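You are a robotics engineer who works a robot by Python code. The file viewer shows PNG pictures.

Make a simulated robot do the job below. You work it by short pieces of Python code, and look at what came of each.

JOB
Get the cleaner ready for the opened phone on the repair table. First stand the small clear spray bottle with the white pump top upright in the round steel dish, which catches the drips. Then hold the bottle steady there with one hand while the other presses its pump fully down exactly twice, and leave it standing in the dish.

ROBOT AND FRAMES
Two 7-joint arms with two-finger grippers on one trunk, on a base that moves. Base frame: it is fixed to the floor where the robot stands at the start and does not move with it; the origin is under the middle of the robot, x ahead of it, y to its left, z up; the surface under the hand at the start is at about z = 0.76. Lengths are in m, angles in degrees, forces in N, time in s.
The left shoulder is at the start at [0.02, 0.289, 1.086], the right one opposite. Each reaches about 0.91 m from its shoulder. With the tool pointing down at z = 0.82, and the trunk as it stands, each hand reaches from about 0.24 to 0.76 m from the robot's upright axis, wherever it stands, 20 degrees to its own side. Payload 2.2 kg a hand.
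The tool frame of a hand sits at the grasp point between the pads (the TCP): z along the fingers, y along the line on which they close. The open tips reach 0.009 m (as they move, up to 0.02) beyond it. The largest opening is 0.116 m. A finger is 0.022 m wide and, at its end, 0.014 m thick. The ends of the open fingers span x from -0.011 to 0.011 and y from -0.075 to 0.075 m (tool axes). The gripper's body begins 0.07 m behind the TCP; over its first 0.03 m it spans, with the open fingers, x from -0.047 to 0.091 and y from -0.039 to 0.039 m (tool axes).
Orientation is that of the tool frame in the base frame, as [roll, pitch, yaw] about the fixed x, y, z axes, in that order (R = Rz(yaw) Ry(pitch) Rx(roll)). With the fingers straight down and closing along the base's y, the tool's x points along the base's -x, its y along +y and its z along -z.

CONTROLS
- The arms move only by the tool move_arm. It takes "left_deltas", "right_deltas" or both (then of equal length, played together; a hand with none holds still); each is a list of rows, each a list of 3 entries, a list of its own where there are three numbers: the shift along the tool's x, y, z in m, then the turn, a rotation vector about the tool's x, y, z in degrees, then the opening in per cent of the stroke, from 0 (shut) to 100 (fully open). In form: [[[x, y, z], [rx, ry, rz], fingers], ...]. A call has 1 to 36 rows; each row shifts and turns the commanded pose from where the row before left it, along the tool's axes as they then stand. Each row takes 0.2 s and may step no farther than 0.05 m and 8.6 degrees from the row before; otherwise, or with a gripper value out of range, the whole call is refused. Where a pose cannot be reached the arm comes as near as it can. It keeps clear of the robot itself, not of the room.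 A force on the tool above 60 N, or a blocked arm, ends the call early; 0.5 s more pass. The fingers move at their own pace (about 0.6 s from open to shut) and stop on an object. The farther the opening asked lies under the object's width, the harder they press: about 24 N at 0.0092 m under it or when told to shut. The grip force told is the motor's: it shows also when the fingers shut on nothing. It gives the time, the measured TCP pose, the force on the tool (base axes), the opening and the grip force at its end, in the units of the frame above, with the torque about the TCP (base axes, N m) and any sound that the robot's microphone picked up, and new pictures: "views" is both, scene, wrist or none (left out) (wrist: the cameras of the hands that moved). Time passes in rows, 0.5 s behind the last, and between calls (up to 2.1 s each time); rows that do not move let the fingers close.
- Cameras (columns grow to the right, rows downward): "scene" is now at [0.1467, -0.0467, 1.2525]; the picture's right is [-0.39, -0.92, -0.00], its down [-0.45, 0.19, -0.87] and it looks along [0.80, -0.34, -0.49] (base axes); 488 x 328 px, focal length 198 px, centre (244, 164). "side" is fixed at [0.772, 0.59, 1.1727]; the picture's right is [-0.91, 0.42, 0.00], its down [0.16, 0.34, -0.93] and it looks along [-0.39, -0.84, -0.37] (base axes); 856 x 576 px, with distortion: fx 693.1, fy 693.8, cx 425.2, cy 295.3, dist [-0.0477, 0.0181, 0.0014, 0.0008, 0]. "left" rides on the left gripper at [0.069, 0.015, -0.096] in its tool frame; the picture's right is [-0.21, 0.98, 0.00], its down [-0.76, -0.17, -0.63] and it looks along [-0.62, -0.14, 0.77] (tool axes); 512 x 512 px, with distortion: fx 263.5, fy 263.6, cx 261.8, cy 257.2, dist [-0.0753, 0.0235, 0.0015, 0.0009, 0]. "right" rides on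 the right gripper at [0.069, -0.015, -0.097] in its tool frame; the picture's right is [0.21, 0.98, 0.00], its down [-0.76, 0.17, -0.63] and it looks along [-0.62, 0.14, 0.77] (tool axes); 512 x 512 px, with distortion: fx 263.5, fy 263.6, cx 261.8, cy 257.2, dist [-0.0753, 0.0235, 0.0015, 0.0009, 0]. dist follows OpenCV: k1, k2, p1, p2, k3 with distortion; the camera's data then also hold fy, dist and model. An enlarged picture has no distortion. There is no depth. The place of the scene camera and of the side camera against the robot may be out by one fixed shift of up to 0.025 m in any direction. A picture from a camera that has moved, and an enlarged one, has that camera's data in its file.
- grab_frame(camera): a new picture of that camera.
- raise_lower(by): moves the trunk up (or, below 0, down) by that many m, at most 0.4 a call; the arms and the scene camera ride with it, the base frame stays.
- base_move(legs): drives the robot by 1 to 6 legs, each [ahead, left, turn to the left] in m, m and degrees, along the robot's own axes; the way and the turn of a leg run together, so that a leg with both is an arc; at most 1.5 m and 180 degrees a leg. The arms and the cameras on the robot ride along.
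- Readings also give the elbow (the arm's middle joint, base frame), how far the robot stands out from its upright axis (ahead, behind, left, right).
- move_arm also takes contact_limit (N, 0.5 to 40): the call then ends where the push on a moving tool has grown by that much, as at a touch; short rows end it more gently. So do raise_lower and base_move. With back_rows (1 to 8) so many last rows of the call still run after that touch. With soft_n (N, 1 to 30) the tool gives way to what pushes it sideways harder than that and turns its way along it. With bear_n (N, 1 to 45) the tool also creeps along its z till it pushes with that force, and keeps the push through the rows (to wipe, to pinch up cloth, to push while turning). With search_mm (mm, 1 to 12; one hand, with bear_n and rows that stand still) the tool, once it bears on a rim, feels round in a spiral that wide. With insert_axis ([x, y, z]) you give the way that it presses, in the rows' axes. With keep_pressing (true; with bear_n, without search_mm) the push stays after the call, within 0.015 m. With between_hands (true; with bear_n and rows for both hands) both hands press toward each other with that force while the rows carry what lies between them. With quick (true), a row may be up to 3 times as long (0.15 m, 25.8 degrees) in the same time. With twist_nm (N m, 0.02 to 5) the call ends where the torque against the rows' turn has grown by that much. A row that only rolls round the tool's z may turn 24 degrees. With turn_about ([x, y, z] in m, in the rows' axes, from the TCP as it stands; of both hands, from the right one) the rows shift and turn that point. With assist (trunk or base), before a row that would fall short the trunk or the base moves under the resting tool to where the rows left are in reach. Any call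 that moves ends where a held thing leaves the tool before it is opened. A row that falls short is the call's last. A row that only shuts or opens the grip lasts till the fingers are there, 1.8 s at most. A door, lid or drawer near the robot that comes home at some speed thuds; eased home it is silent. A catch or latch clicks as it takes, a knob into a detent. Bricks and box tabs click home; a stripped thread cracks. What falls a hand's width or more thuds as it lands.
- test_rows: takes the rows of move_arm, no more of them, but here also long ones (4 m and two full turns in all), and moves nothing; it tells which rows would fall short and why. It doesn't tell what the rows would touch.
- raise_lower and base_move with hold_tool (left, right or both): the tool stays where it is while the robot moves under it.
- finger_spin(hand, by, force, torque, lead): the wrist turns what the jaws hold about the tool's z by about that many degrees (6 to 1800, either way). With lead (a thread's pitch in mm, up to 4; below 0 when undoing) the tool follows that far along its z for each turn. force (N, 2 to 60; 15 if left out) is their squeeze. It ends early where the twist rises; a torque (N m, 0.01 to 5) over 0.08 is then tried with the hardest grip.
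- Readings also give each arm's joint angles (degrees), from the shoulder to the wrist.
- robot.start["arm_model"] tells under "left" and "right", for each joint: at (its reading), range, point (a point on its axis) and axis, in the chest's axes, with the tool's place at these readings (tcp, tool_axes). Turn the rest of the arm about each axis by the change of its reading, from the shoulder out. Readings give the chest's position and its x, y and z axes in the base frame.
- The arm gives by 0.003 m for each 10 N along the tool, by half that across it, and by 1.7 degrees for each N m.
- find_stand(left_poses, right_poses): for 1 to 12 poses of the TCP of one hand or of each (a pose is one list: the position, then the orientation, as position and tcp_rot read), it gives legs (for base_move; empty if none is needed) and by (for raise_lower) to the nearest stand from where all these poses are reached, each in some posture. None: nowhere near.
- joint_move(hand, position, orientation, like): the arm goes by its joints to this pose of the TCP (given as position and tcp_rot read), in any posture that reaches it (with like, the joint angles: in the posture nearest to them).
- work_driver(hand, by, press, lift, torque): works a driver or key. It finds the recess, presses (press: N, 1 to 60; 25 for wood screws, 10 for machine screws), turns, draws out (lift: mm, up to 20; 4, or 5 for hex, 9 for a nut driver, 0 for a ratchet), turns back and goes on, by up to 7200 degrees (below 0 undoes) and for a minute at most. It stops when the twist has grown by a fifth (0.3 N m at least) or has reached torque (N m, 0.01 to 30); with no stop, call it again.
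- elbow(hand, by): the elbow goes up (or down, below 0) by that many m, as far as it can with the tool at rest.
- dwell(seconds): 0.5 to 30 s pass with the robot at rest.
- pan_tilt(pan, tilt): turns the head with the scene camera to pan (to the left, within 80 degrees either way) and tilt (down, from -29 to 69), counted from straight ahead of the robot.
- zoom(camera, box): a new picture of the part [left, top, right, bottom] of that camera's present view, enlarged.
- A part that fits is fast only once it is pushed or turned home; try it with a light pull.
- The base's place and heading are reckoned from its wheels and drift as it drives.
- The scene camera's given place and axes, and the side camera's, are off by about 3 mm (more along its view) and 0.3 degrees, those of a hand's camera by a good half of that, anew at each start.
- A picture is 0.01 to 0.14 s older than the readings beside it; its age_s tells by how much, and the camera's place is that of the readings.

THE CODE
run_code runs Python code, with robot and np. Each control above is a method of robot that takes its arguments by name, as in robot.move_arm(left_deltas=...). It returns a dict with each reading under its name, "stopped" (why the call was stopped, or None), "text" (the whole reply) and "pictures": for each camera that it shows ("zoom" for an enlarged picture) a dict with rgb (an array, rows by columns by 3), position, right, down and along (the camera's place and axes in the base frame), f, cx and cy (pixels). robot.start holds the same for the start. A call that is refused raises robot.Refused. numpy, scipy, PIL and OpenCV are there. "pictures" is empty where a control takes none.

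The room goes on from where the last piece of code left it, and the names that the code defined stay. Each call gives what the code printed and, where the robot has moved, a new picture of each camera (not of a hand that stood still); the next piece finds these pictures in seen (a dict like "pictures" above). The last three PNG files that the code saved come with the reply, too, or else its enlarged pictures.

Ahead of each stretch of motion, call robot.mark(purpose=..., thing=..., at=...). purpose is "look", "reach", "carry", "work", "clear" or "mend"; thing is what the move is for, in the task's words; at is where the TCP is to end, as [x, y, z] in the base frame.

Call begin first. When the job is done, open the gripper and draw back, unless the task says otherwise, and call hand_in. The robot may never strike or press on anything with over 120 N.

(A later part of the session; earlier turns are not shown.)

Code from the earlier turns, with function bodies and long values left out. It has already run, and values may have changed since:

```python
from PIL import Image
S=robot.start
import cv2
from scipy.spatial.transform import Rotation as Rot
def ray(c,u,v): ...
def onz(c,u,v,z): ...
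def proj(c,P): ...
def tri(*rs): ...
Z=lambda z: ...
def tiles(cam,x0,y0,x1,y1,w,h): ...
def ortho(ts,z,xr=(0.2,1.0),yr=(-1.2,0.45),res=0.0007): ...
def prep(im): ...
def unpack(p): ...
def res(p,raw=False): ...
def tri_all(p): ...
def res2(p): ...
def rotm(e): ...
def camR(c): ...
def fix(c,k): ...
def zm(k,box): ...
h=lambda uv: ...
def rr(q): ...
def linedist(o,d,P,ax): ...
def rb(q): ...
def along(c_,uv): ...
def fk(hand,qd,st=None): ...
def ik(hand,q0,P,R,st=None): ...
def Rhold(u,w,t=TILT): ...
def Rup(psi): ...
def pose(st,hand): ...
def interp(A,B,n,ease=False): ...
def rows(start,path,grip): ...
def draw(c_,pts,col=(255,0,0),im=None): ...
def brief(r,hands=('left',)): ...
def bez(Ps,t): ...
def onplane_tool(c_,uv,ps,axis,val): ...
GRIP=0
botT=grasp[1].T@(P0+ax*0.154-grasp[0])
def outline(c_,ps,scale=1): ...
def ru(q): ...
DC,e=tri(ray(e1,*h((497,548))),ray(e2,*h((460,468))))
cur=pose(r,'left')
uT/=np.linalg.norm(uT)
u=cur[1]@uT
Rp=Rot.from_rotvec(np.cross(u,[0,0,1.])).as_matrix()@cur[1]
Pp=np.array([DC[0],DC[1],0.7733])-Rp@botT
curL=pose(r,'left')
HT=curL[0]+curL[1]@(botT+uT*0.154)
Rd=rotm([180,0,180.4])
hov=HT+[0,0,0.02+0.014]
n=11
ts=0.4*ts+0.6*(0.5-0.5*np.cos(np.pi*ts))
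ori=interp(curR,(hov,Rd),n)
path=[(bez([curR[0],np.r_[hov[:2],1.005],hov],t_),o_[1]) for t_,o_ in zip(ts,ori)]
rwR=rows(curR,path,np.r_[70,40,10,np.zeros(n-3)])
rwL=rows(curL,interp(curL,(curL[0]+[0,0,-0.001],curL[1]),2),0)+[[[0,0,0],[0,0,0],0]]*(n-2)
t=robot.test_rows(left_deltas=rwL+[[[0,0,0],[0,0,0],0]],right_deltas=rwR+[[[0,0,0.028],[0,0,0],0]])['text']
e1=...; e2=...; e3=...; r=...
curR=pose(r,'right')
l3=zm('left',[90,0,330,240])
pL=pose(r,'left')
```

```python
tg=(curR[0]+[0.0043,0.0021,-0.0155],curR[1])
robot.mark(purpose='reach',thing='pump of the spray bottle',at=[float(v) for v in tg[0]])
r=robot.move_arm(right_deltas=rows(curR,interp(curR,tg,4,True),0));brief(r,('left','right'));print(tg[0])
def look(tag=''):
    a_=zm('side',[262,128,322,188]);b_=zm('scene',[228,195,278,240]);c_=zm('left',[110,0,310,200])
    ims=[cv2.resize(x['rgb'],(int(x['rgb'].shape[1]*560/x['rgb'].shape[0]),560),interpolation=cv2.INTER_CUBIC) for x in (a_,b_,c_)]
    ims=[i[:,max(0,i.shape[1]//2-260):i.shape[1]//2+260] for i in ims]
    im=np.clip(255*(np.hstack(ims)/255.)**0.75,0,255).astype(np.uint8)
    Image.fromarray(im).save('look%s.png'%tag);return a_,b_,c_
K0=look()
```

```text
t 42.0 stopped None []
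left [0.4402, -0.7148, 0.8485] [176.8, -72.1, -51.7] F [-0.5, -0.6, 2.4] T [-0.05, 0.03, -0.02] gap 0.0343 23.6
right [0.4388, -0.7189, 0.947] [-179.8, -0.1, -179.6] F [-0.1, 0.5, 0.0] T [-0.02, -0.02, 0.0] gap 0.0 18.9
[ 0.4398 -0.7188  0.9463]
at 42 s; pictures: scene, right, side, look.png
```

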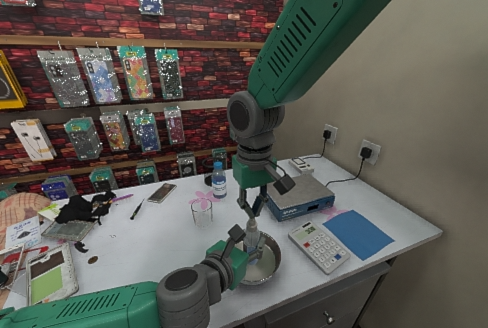

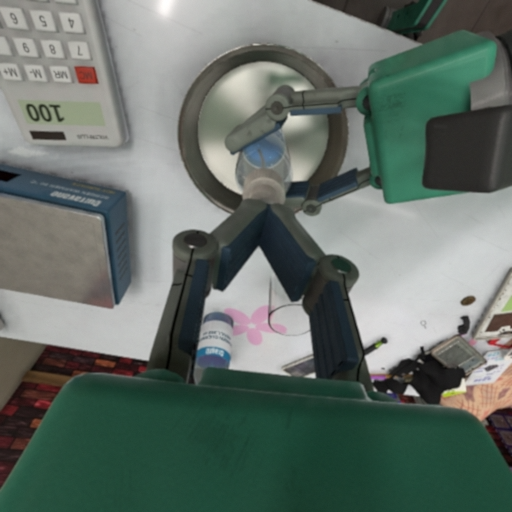

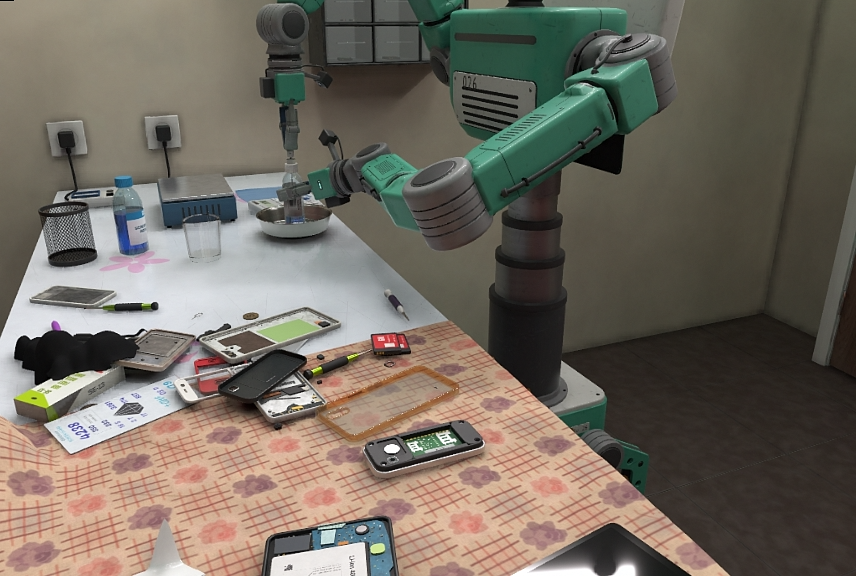

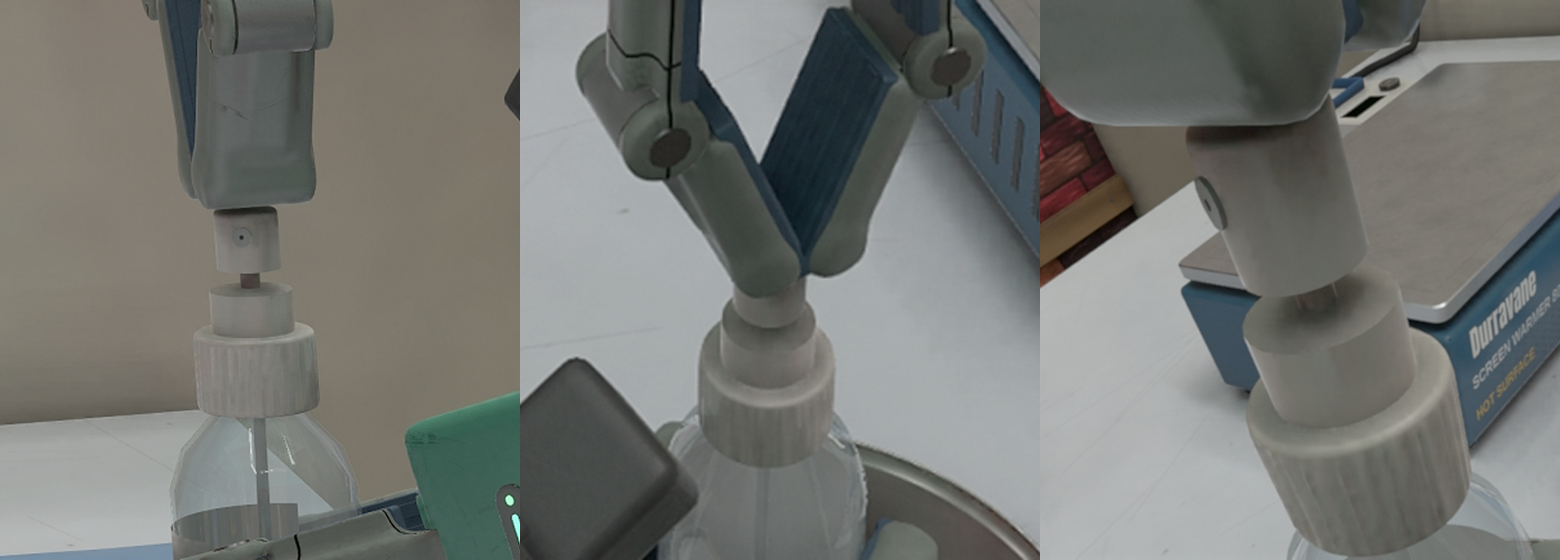

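```python
top_pos=np.array(r['right_position'])
robot.mark(purpose='work',thing='pump of the spray bottle',at=[float(v) for v in top_pos+[0.001,0,-0.009]])
depth=0.0115
r=robot.move_arm(right_deltas=[[[-0.0008,0,0.003],[0,0,0],0],[[0,0,0.003],[0,0,0],0],[[0,0,0.003],[0,0,0],0],[[0,0,0.0025],[0,0,0],0]],contact_limit=40);brief(r,('left','right'))
K1=look()
```

```text
t 43.3 stopped None ['heard: click']
left [0.4404, -0.7145, 0.8484] [175.9, -72.2, -50.8] F [3.3, -0.1, 1.2] T [-0.11, 0.09, 0.0] gap 0.0343 24.0
right [0.4403, -0.7184, 0.9386] [-179.8, 0.2, -179.5] F [-1.9, -0.9, 12.1] T [-0.03, 0.05, 0.01] gap 0.0 18.1
at 43 s; pictures: scene, right, side, look.png
```

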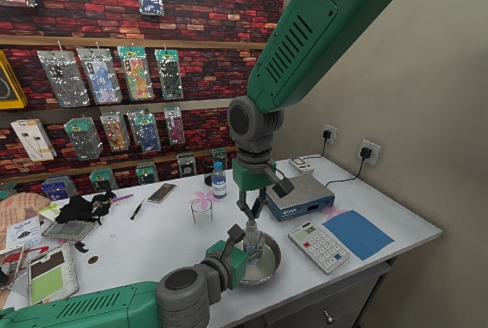

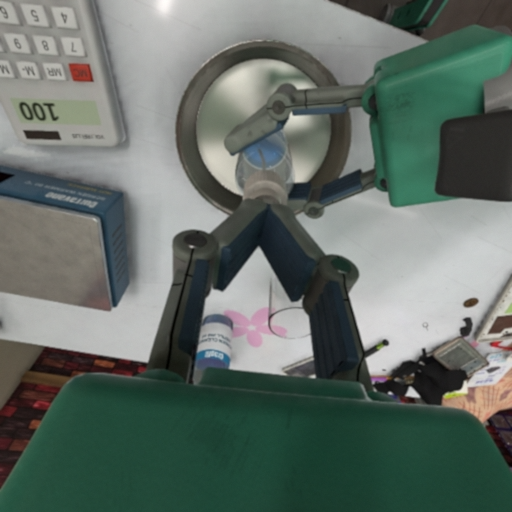

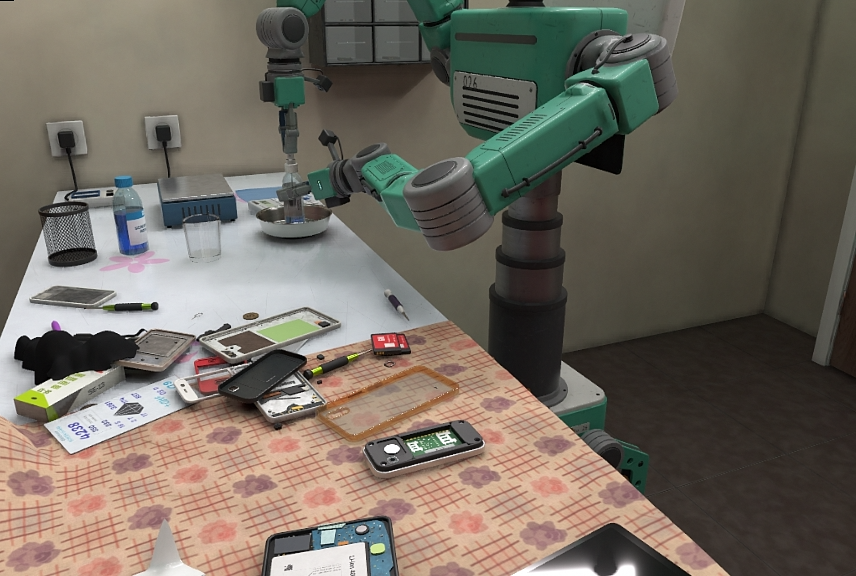

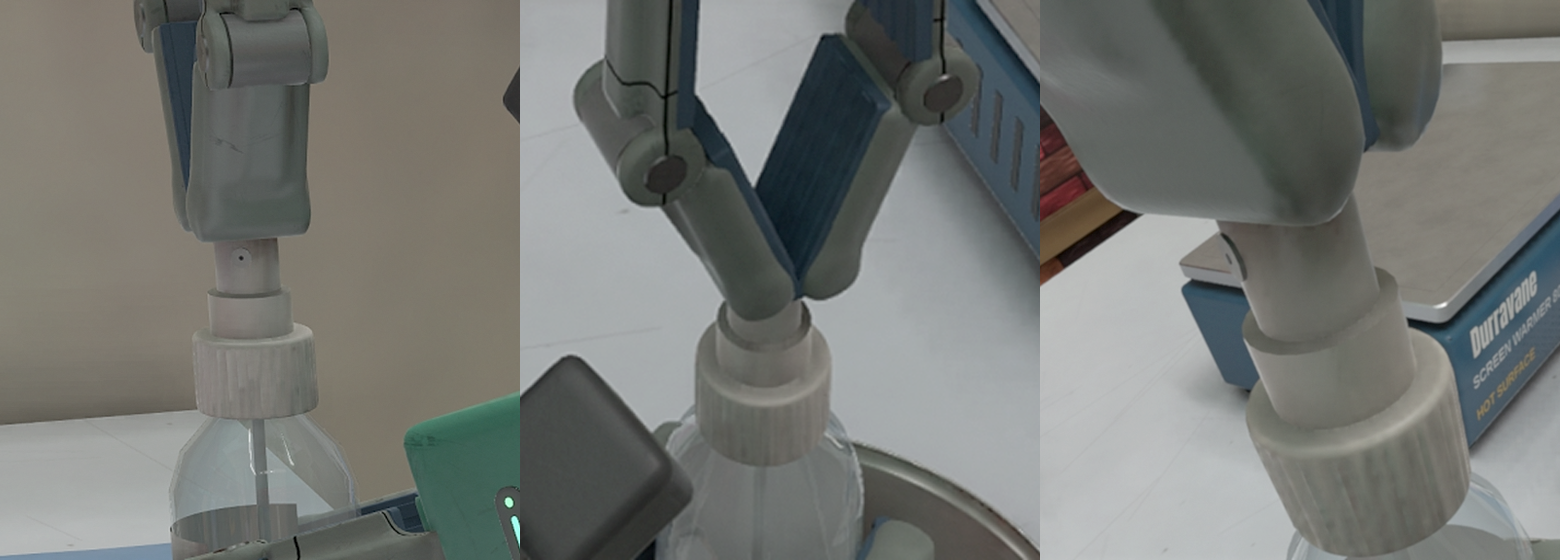

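```python
robot.mark(purpose='work',thing='pump of the spray bottle',at=[float(v) for v in top_pos+[0.001,0,-0.009]])
r=robot.move_arm(right_deltas=[[[0.0004,0,0.0015],[0,0,0],0]],contact_limit=30);brief(r,('left','right'));depth+=0.0015
K2=look()
```

```text
t 43.8 stopped None []
left [0.4401, -0.7143, 0.8484] [176.2, -72.3, -51.3] F [2.5, 0.4, 1.1] T [-0.16, 0.06, -0.01] gap 0.0343 23.5
right [0.4411, -0.7194, 0.9389] [-179.8, 0.2, -179.6] F [-1.7, -1.2, 13.0] T [0.0, 0.04, -0.02] gap 0.0 18.6
at 44 s; pictures: scene, side, look.png
```

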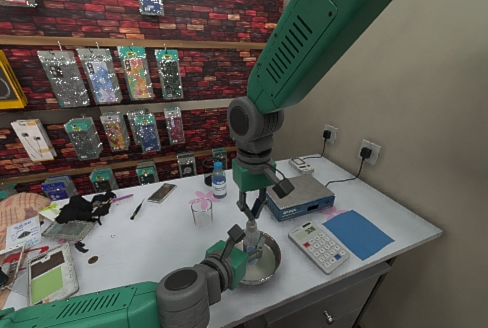

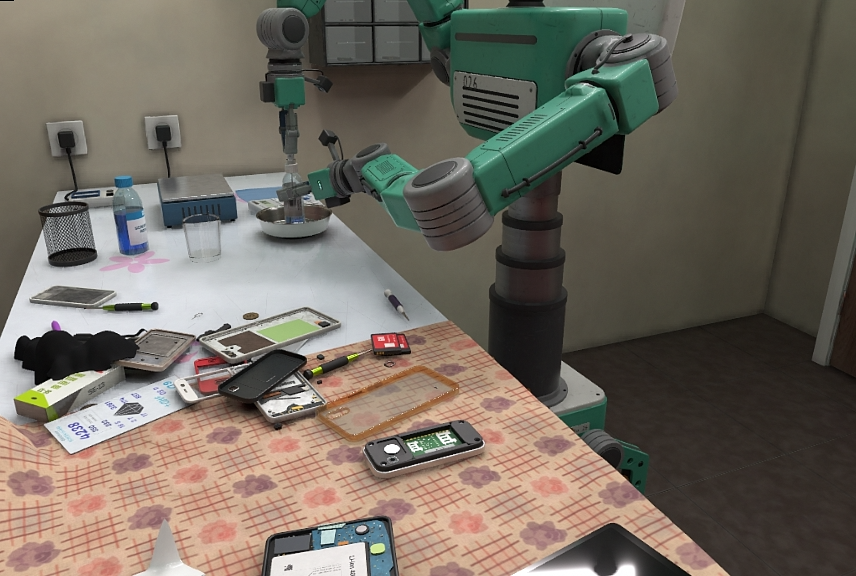

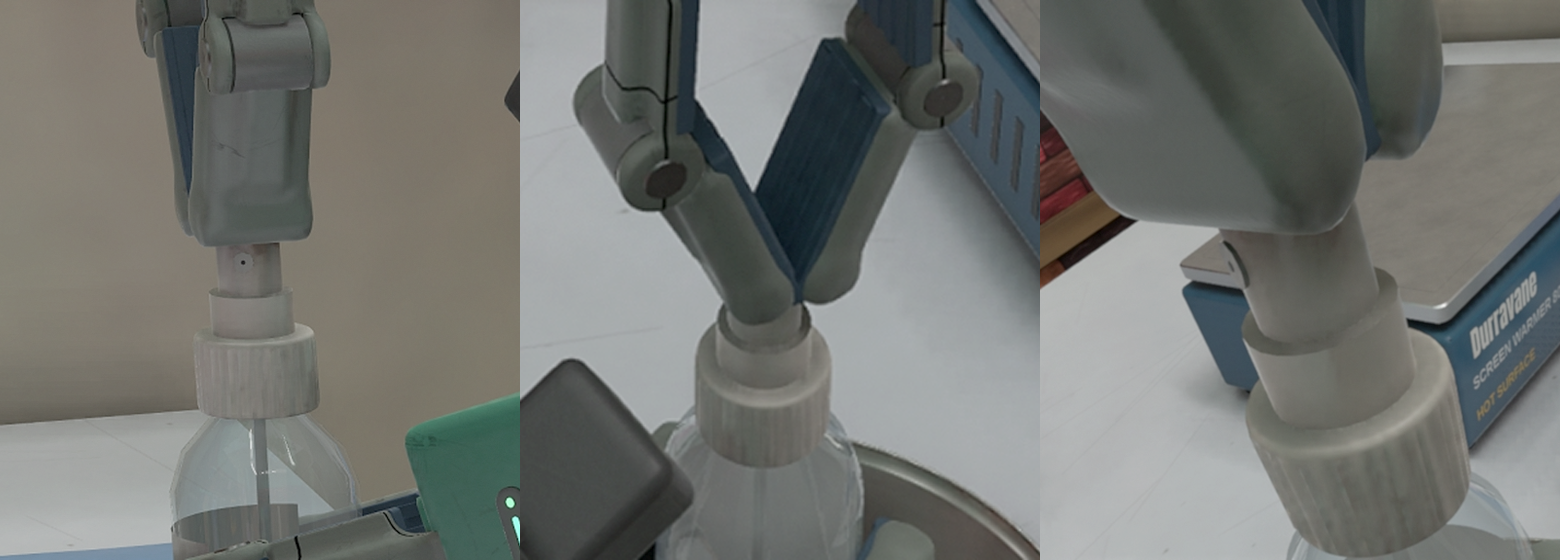

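```python
robot.mark(purpose='work',thing='pump of the spray bottle',at=[float(v) for v in top_pos+[0.001,0,-0.010]])
r=robot.move_arm(right_deltas=[[[0,0,0.0025],[0,0,0],0]],contact_limit=30);brief(r,('left','right'));depth+=0.0025
K3=look()
```

```text
t 44.3 stopped None []
left [0.4388, -0.7152, 0.8461] [175.9, -72.2, -50.9] F [3.0, 0.5, 0.1] T [-0.17, 0.14, 0.0] gap 0.0343 23.3
right [0.4414, -0.7192, 0.9385] [-179.8, 0.2, -179.6] F [-2.1, -2.0, 18.2] T [0.0, 0.05, -0.01] gap 0.0 17.6
at 44 s; pictures: scene, side, look.png
```

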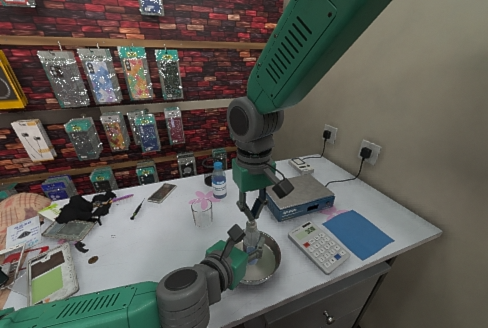

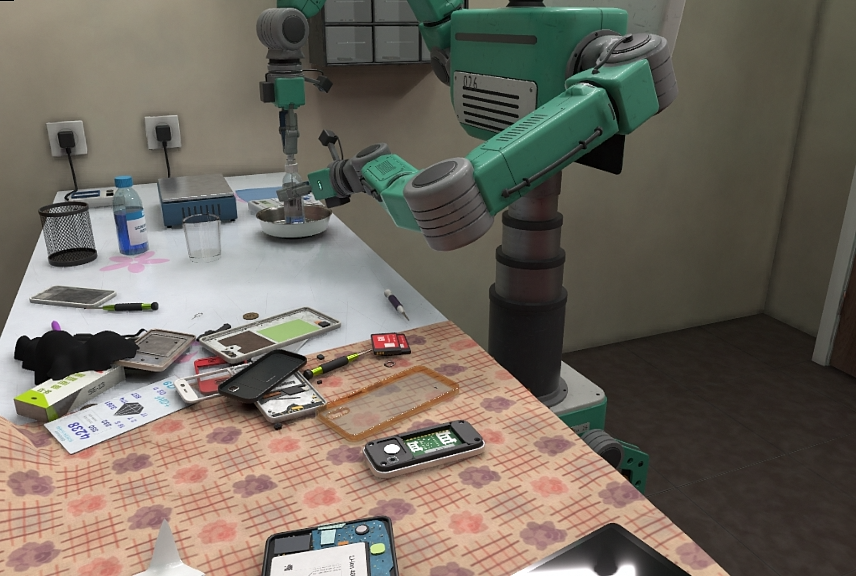

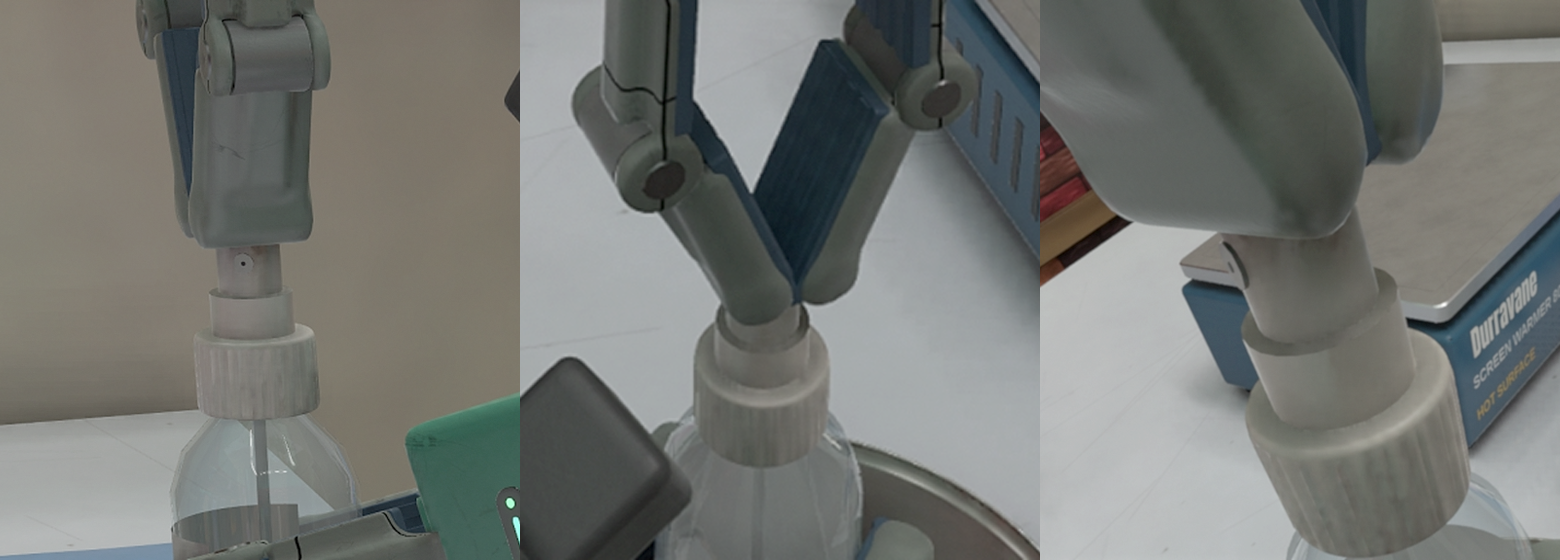

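```python
robot.mark(purpose='work',thing='pump of the spray bottle',at=[float(v) for v in top_pos])
r=robot.move_arm(right_deltas=[[[0,0,-depth/3],[0,0,0],0]]*3);brief(r,('left','right'))
K4=look()
```

```text
t 45.4 stopped None []
left [0.4384, -0.7156, 0.8462] [177.1, -72.1, -52.1] F [0.1, -0.3, 2.3] T [0.01, -0.05, 0.03] gap 0.0343 23.4
right [0.4392, -0.7193, 0.9471] [-179.8, 0.0, -179.7] F [0.1, 0.4, -0.2] T [-0.06, -0.01, -0.04] gap 0.0 18.1
at 45 s; pictures: scene, right, side, look.png
```

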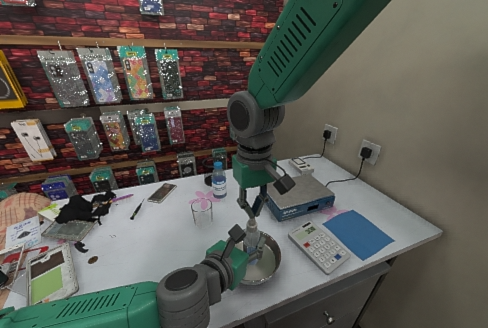

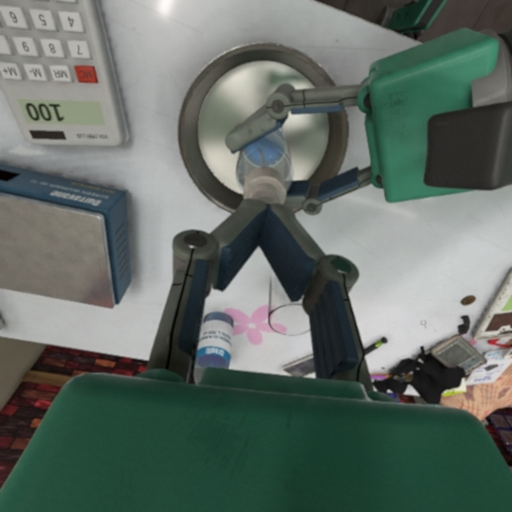

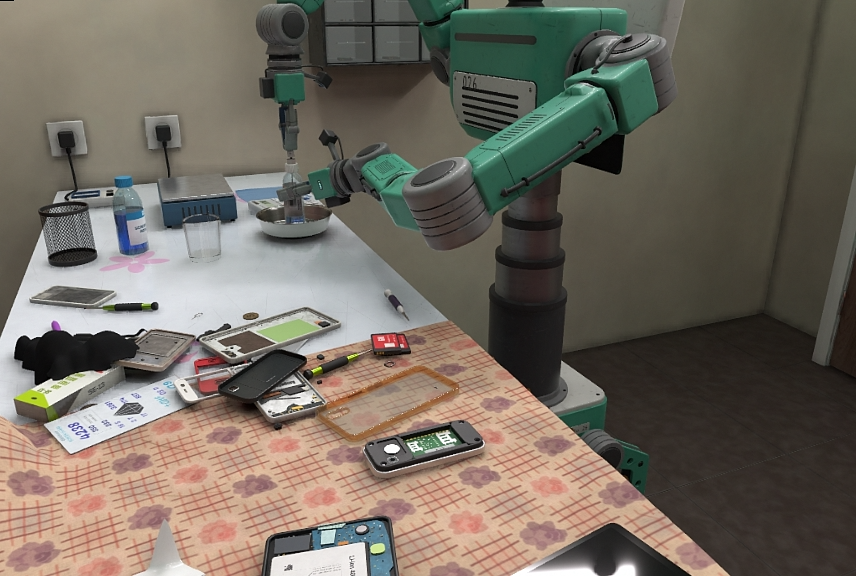

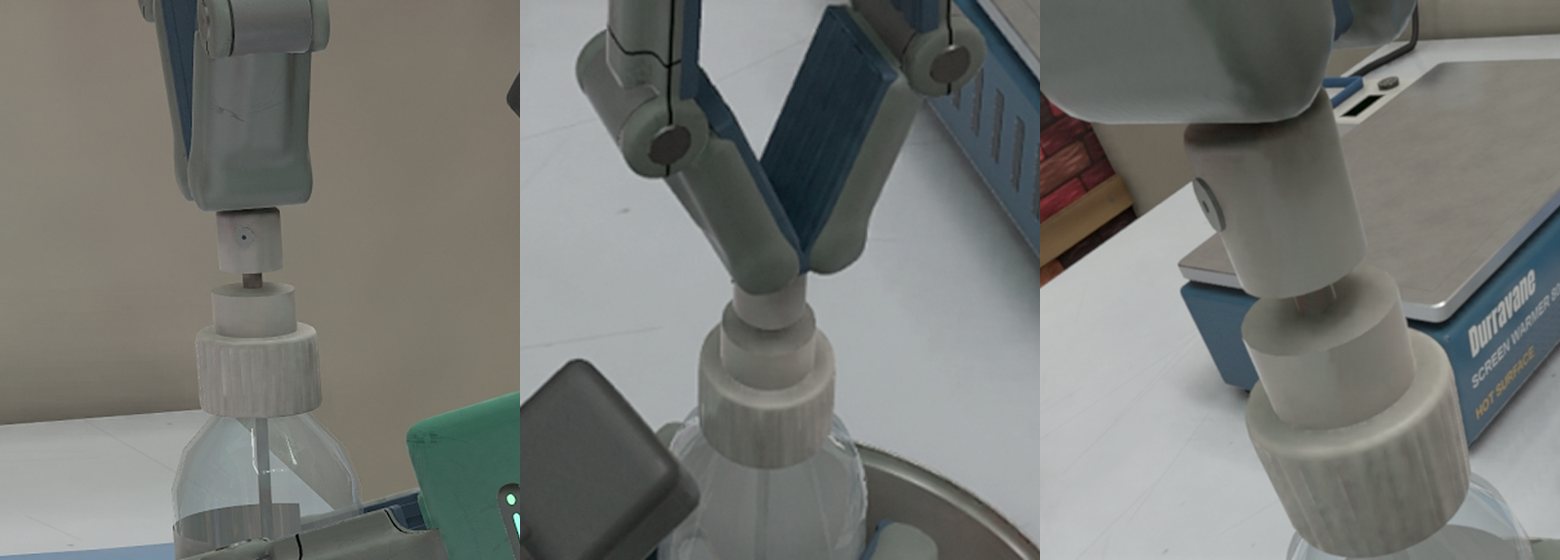

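```python
robot.mark(purpose='work',thing='pump of the spray bottle',at=[float(v) for v in top_pos+[0,0,-0.009]])
r=robot.move_arm(right_deltas=[[[0.001,0,0.004],[0,0,0],0],[[0,0,0.0045],[0,0,0],0],[[0,0,0.004],[0,0,0],0],[[0,0,0.003],[0,0,0],0]],contact_limit=40);brief(r,('left','right'))
K5=look()
```

```text
t 46.4 stopped None ['heard: click']
left [0.4385, -0.7154, 0.8461] [176.4, -72.2, -51.4] F [2.2, -1.4, 0.9] T [0.02, 0.08, 0.0] gap 0.0343 24.0
right [0.4408, -0.7175, 0.9384] [-179.8, 0.3, -179.5] F [-1.6, 0.7, 16.4] T [0.02, -0.01, 0.03] gap 0.0 18.1
at 46 s; pictures: scene, right, side, look.png
```

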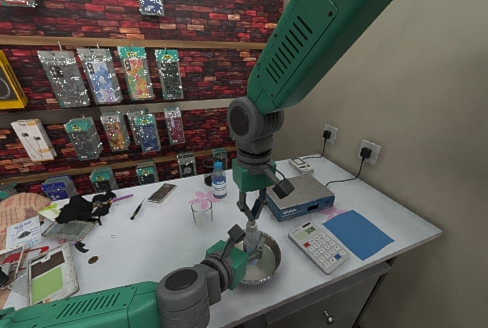

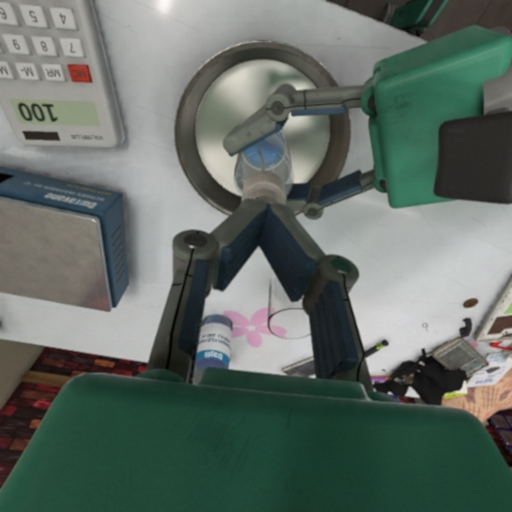

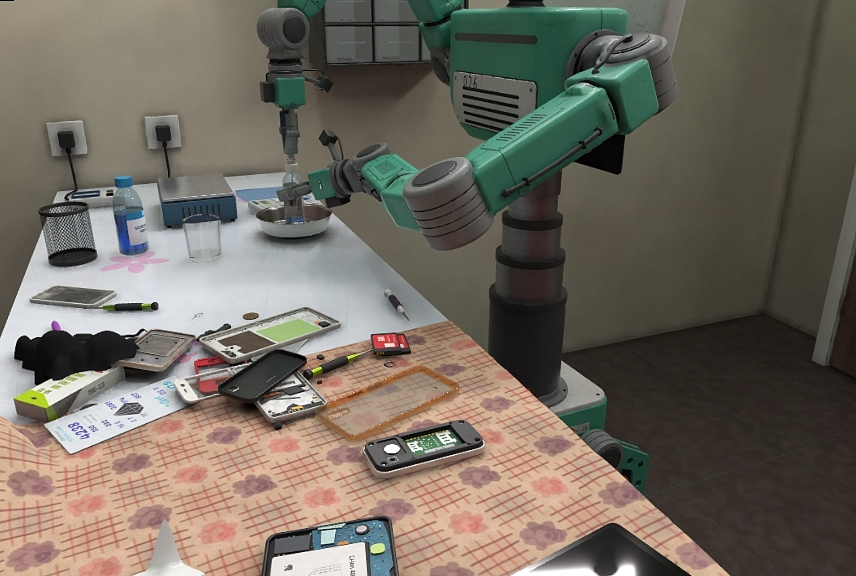

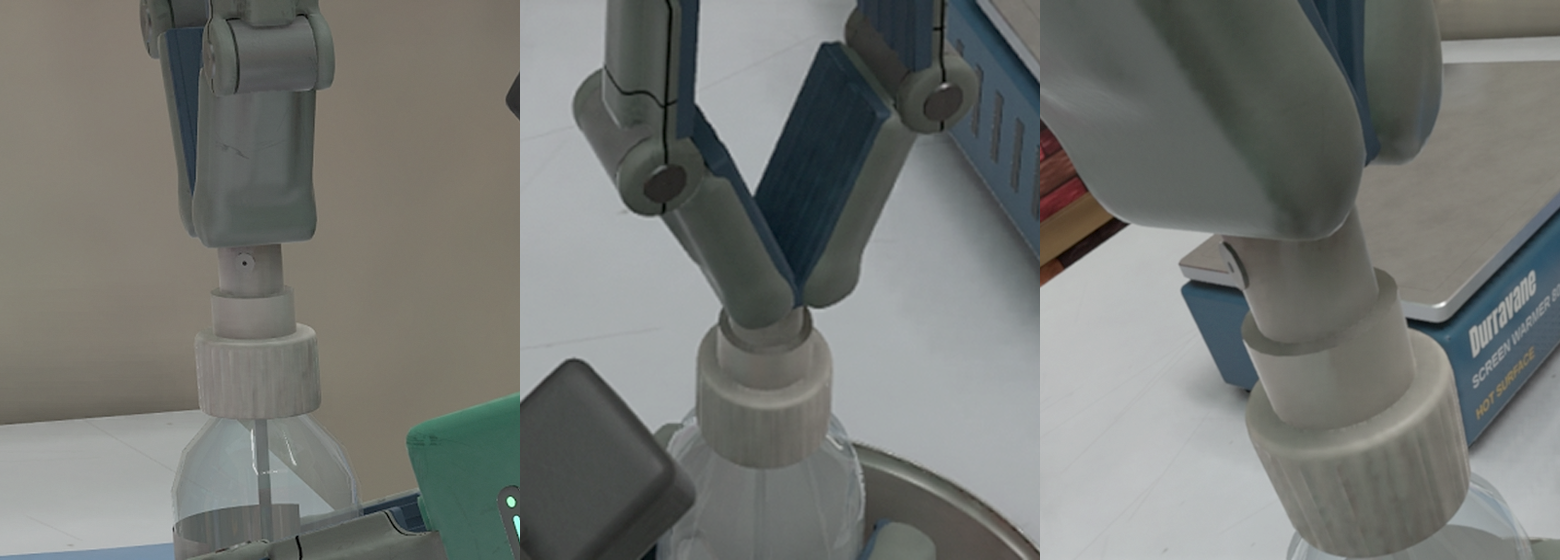

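```python
curR=pose(r,'right');endR=np.array([0.44,-0.87,1.04])
n=10;ts=np.arange(1,n+1)/n;ts=0.4*ts+0.6*(0.5-0.5*np.cos(np.pi*ts))
path=[(bez([curR[0],curR[0]+[0,0,0.04],curR[0]+[0,0,0.1],endR],t_),curR[1]) for t_ in ts]
robot.mark(purpose='clear',thing='pump of the spray bottle',at=[0.44,-0.87,1.033])
r=robot.move_arm(right_deltas=rows(curR,path,[0,0,0,0,20,45,70,90,100,100]));brief(r,('left','right'))
curL=pose(r,'left');print('bottle axis',curL[1]@uT)
endL=curL[0]-curL[1][:,2]*0.14+[0,0,0.04]
q_,e,el=ik('left',r['left_joint angles'],endL,curL[1],r);print(endL,q_,el)
if r['stopped'] is None:
    robot.mark(purpose='clear',thing='spray bottle',at=[float(v) for v in endL])
    r=robot.move_arm(left_deltas=[[[0,0,0],[0,0,0],g_] for g_ in (42,75)],views='both');brief(r)
```

```text
t 49.0 stopped None []
left [0.4386, -0.7158, 0.848] [176.8, -72.0, -52.0] F [0.1, 0.6, 3.2] T [0.03, 0.04, 0.03] gap 0.0343 23.7
right [0.4381, -0.873, 1.0323] [-179.7, 0.0, -179.4] F [0.6, 0.2, 0.6] T [0.03, -0.03, 0.0] gap 0.1138 0.0
bottle axis [ 0.0028 -0.0001  1.    ]
[ 0.3629 -0.6062  0.9312] [ 71.9058  24.8351  87.8349 136.7228   6.0861  59.4875  73.4172] [ 0.3427 -0.1198  0.9743]
t 50.4 stopped None []
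left [0.44, -0.7164, 0.8467] [177.7, -72.3, -52.8] F [0.6, -1.4, 0.5] T [0.05, 0.01, 0.01] gap 0.0852 0.1
at 50 s; pictures: scene, right, left, side
```

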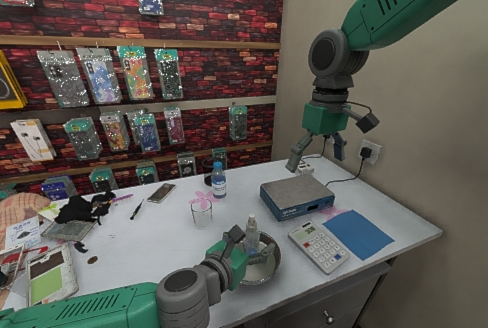

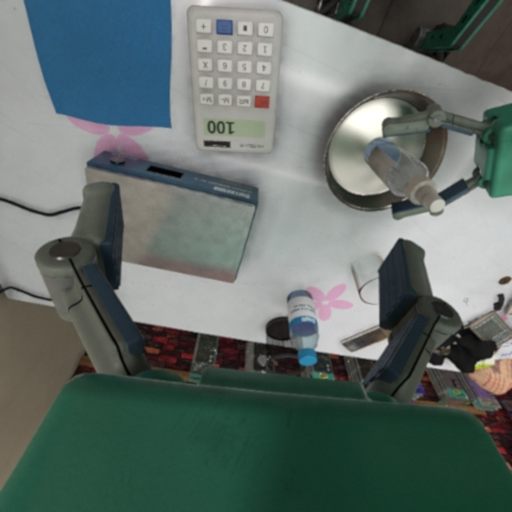

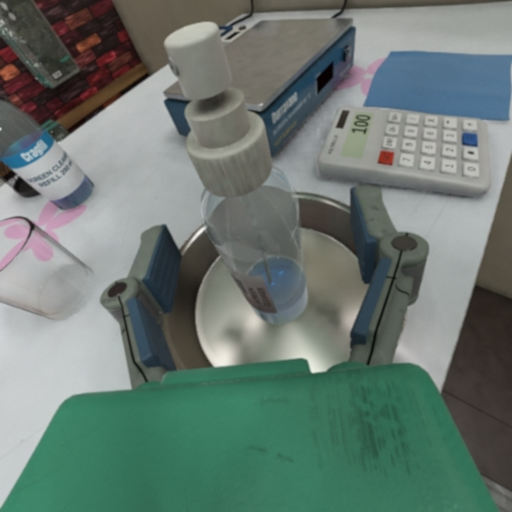

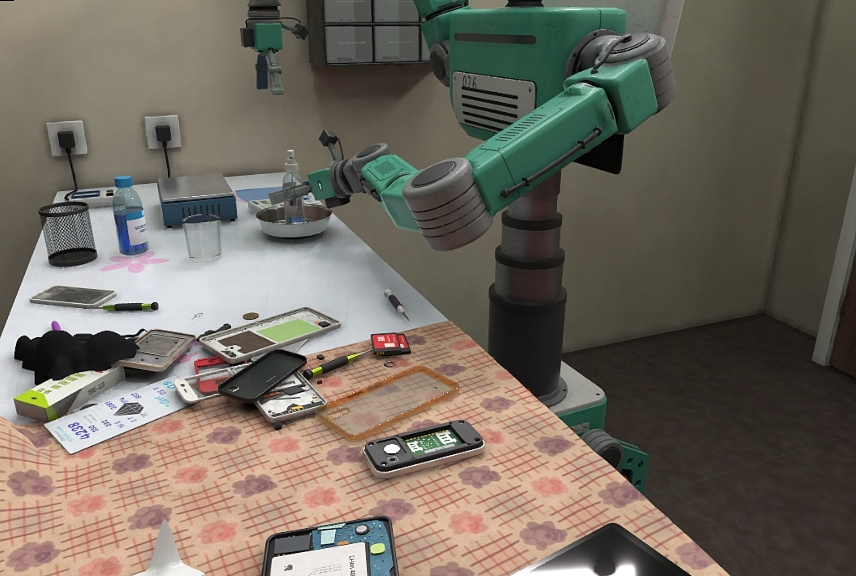

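```python
curL=pose(r,'left');endL=np.array([0.385,-0.575,0.935])
n=10;ts=np.arange(1,n+1)/n;ts=0.4*ts+0.6*(0.5-0.5*np.cos(np.pi*ts))
path=[(bez([curL[0],curL[0]-curL[1][:,2]*0.10,endL],t_),curL[1]) for t_ in ts]
rw=rows(curL,path,np.minimum(100,np.linspace(82,145,n)))
t=robot.test_rows(left_deltas=rw)['text'];print(t)
if t.startswith('every row is in reach'):
    robot.mark(purpose='clear',thing='spray bottle',at=[float(v) for v in endL])
    r=robot.move_arm(left_deltas=rw,views='both');brief(r,('left','right'))
    e3=zm('side',[205,120,400,250]);Image.fromarray(e3['rgb']).save('e3.png')
    now=robot.grab_frame(camera='side')['pictures']['side']['rgb']
    Image.fromarray((now//2+S['pictures']['side']['rgb']//2)).save('blend.png')
```

```text
every row is in reach
t 53.0 stopped None []
left [0.3828, -0.5729, 0.9338] [177.5, -72.1, -52.5] F [0.6, -0.3, 0.0] T [0.07, -0.02, -0.03] gap 0.1143 0.0
right [0.438, -0.8723, 1.0312] [-179.7, 0.0, -179.5] F [-0.2, -0.1, 1.1] T [0.0, -0.01, -0.02] gap 0.1138 0.0
at 53 s; pictures: scene, left, side, e3.png, blend.png
```

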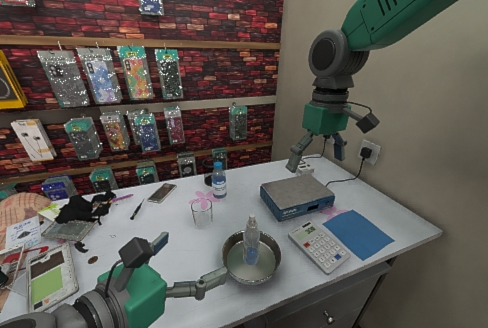

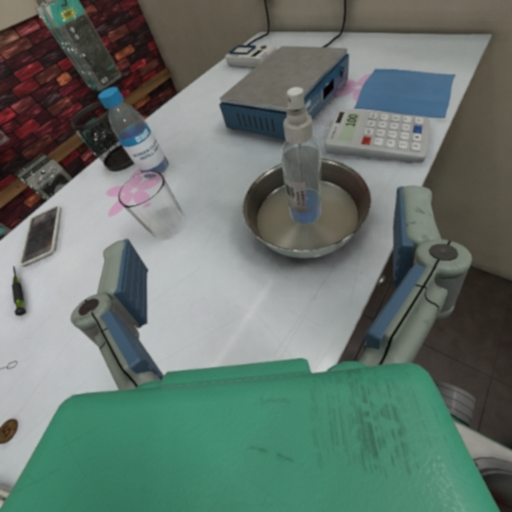

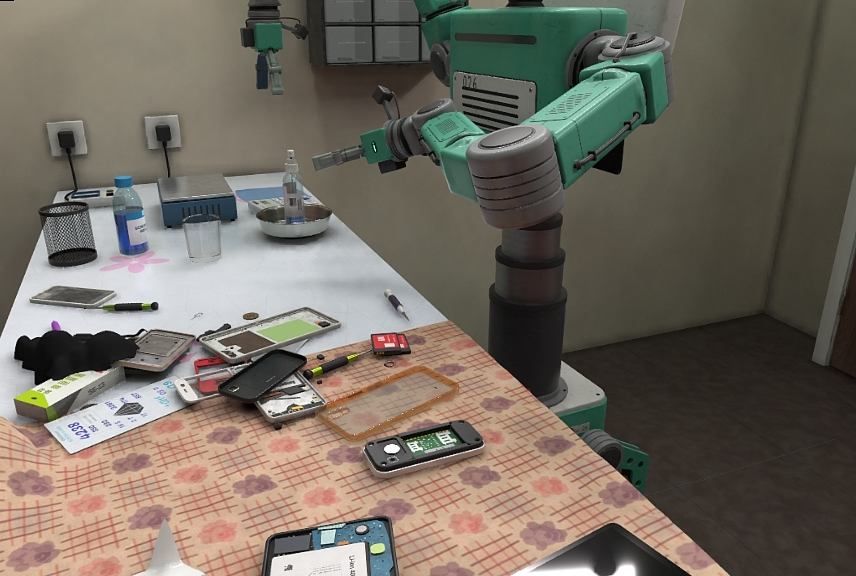

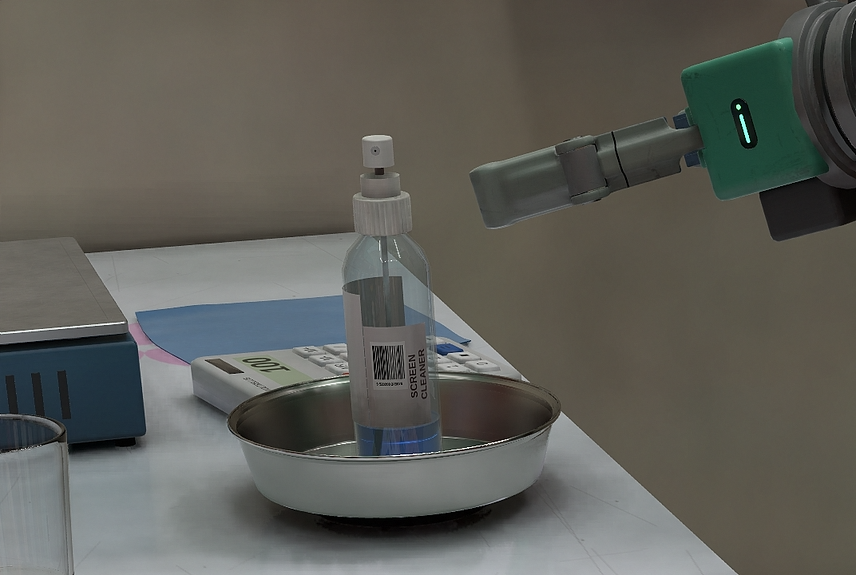

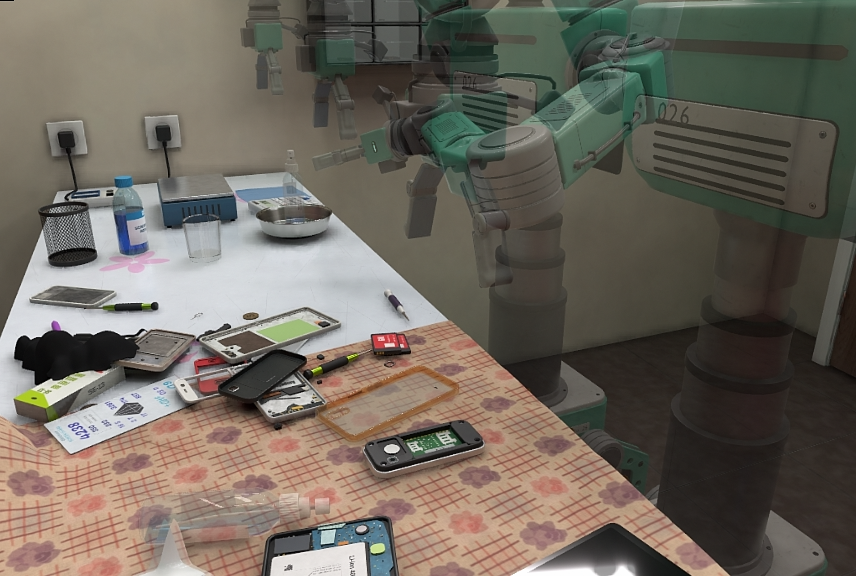

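Request:
hand_in()

```text
Handed in.
```

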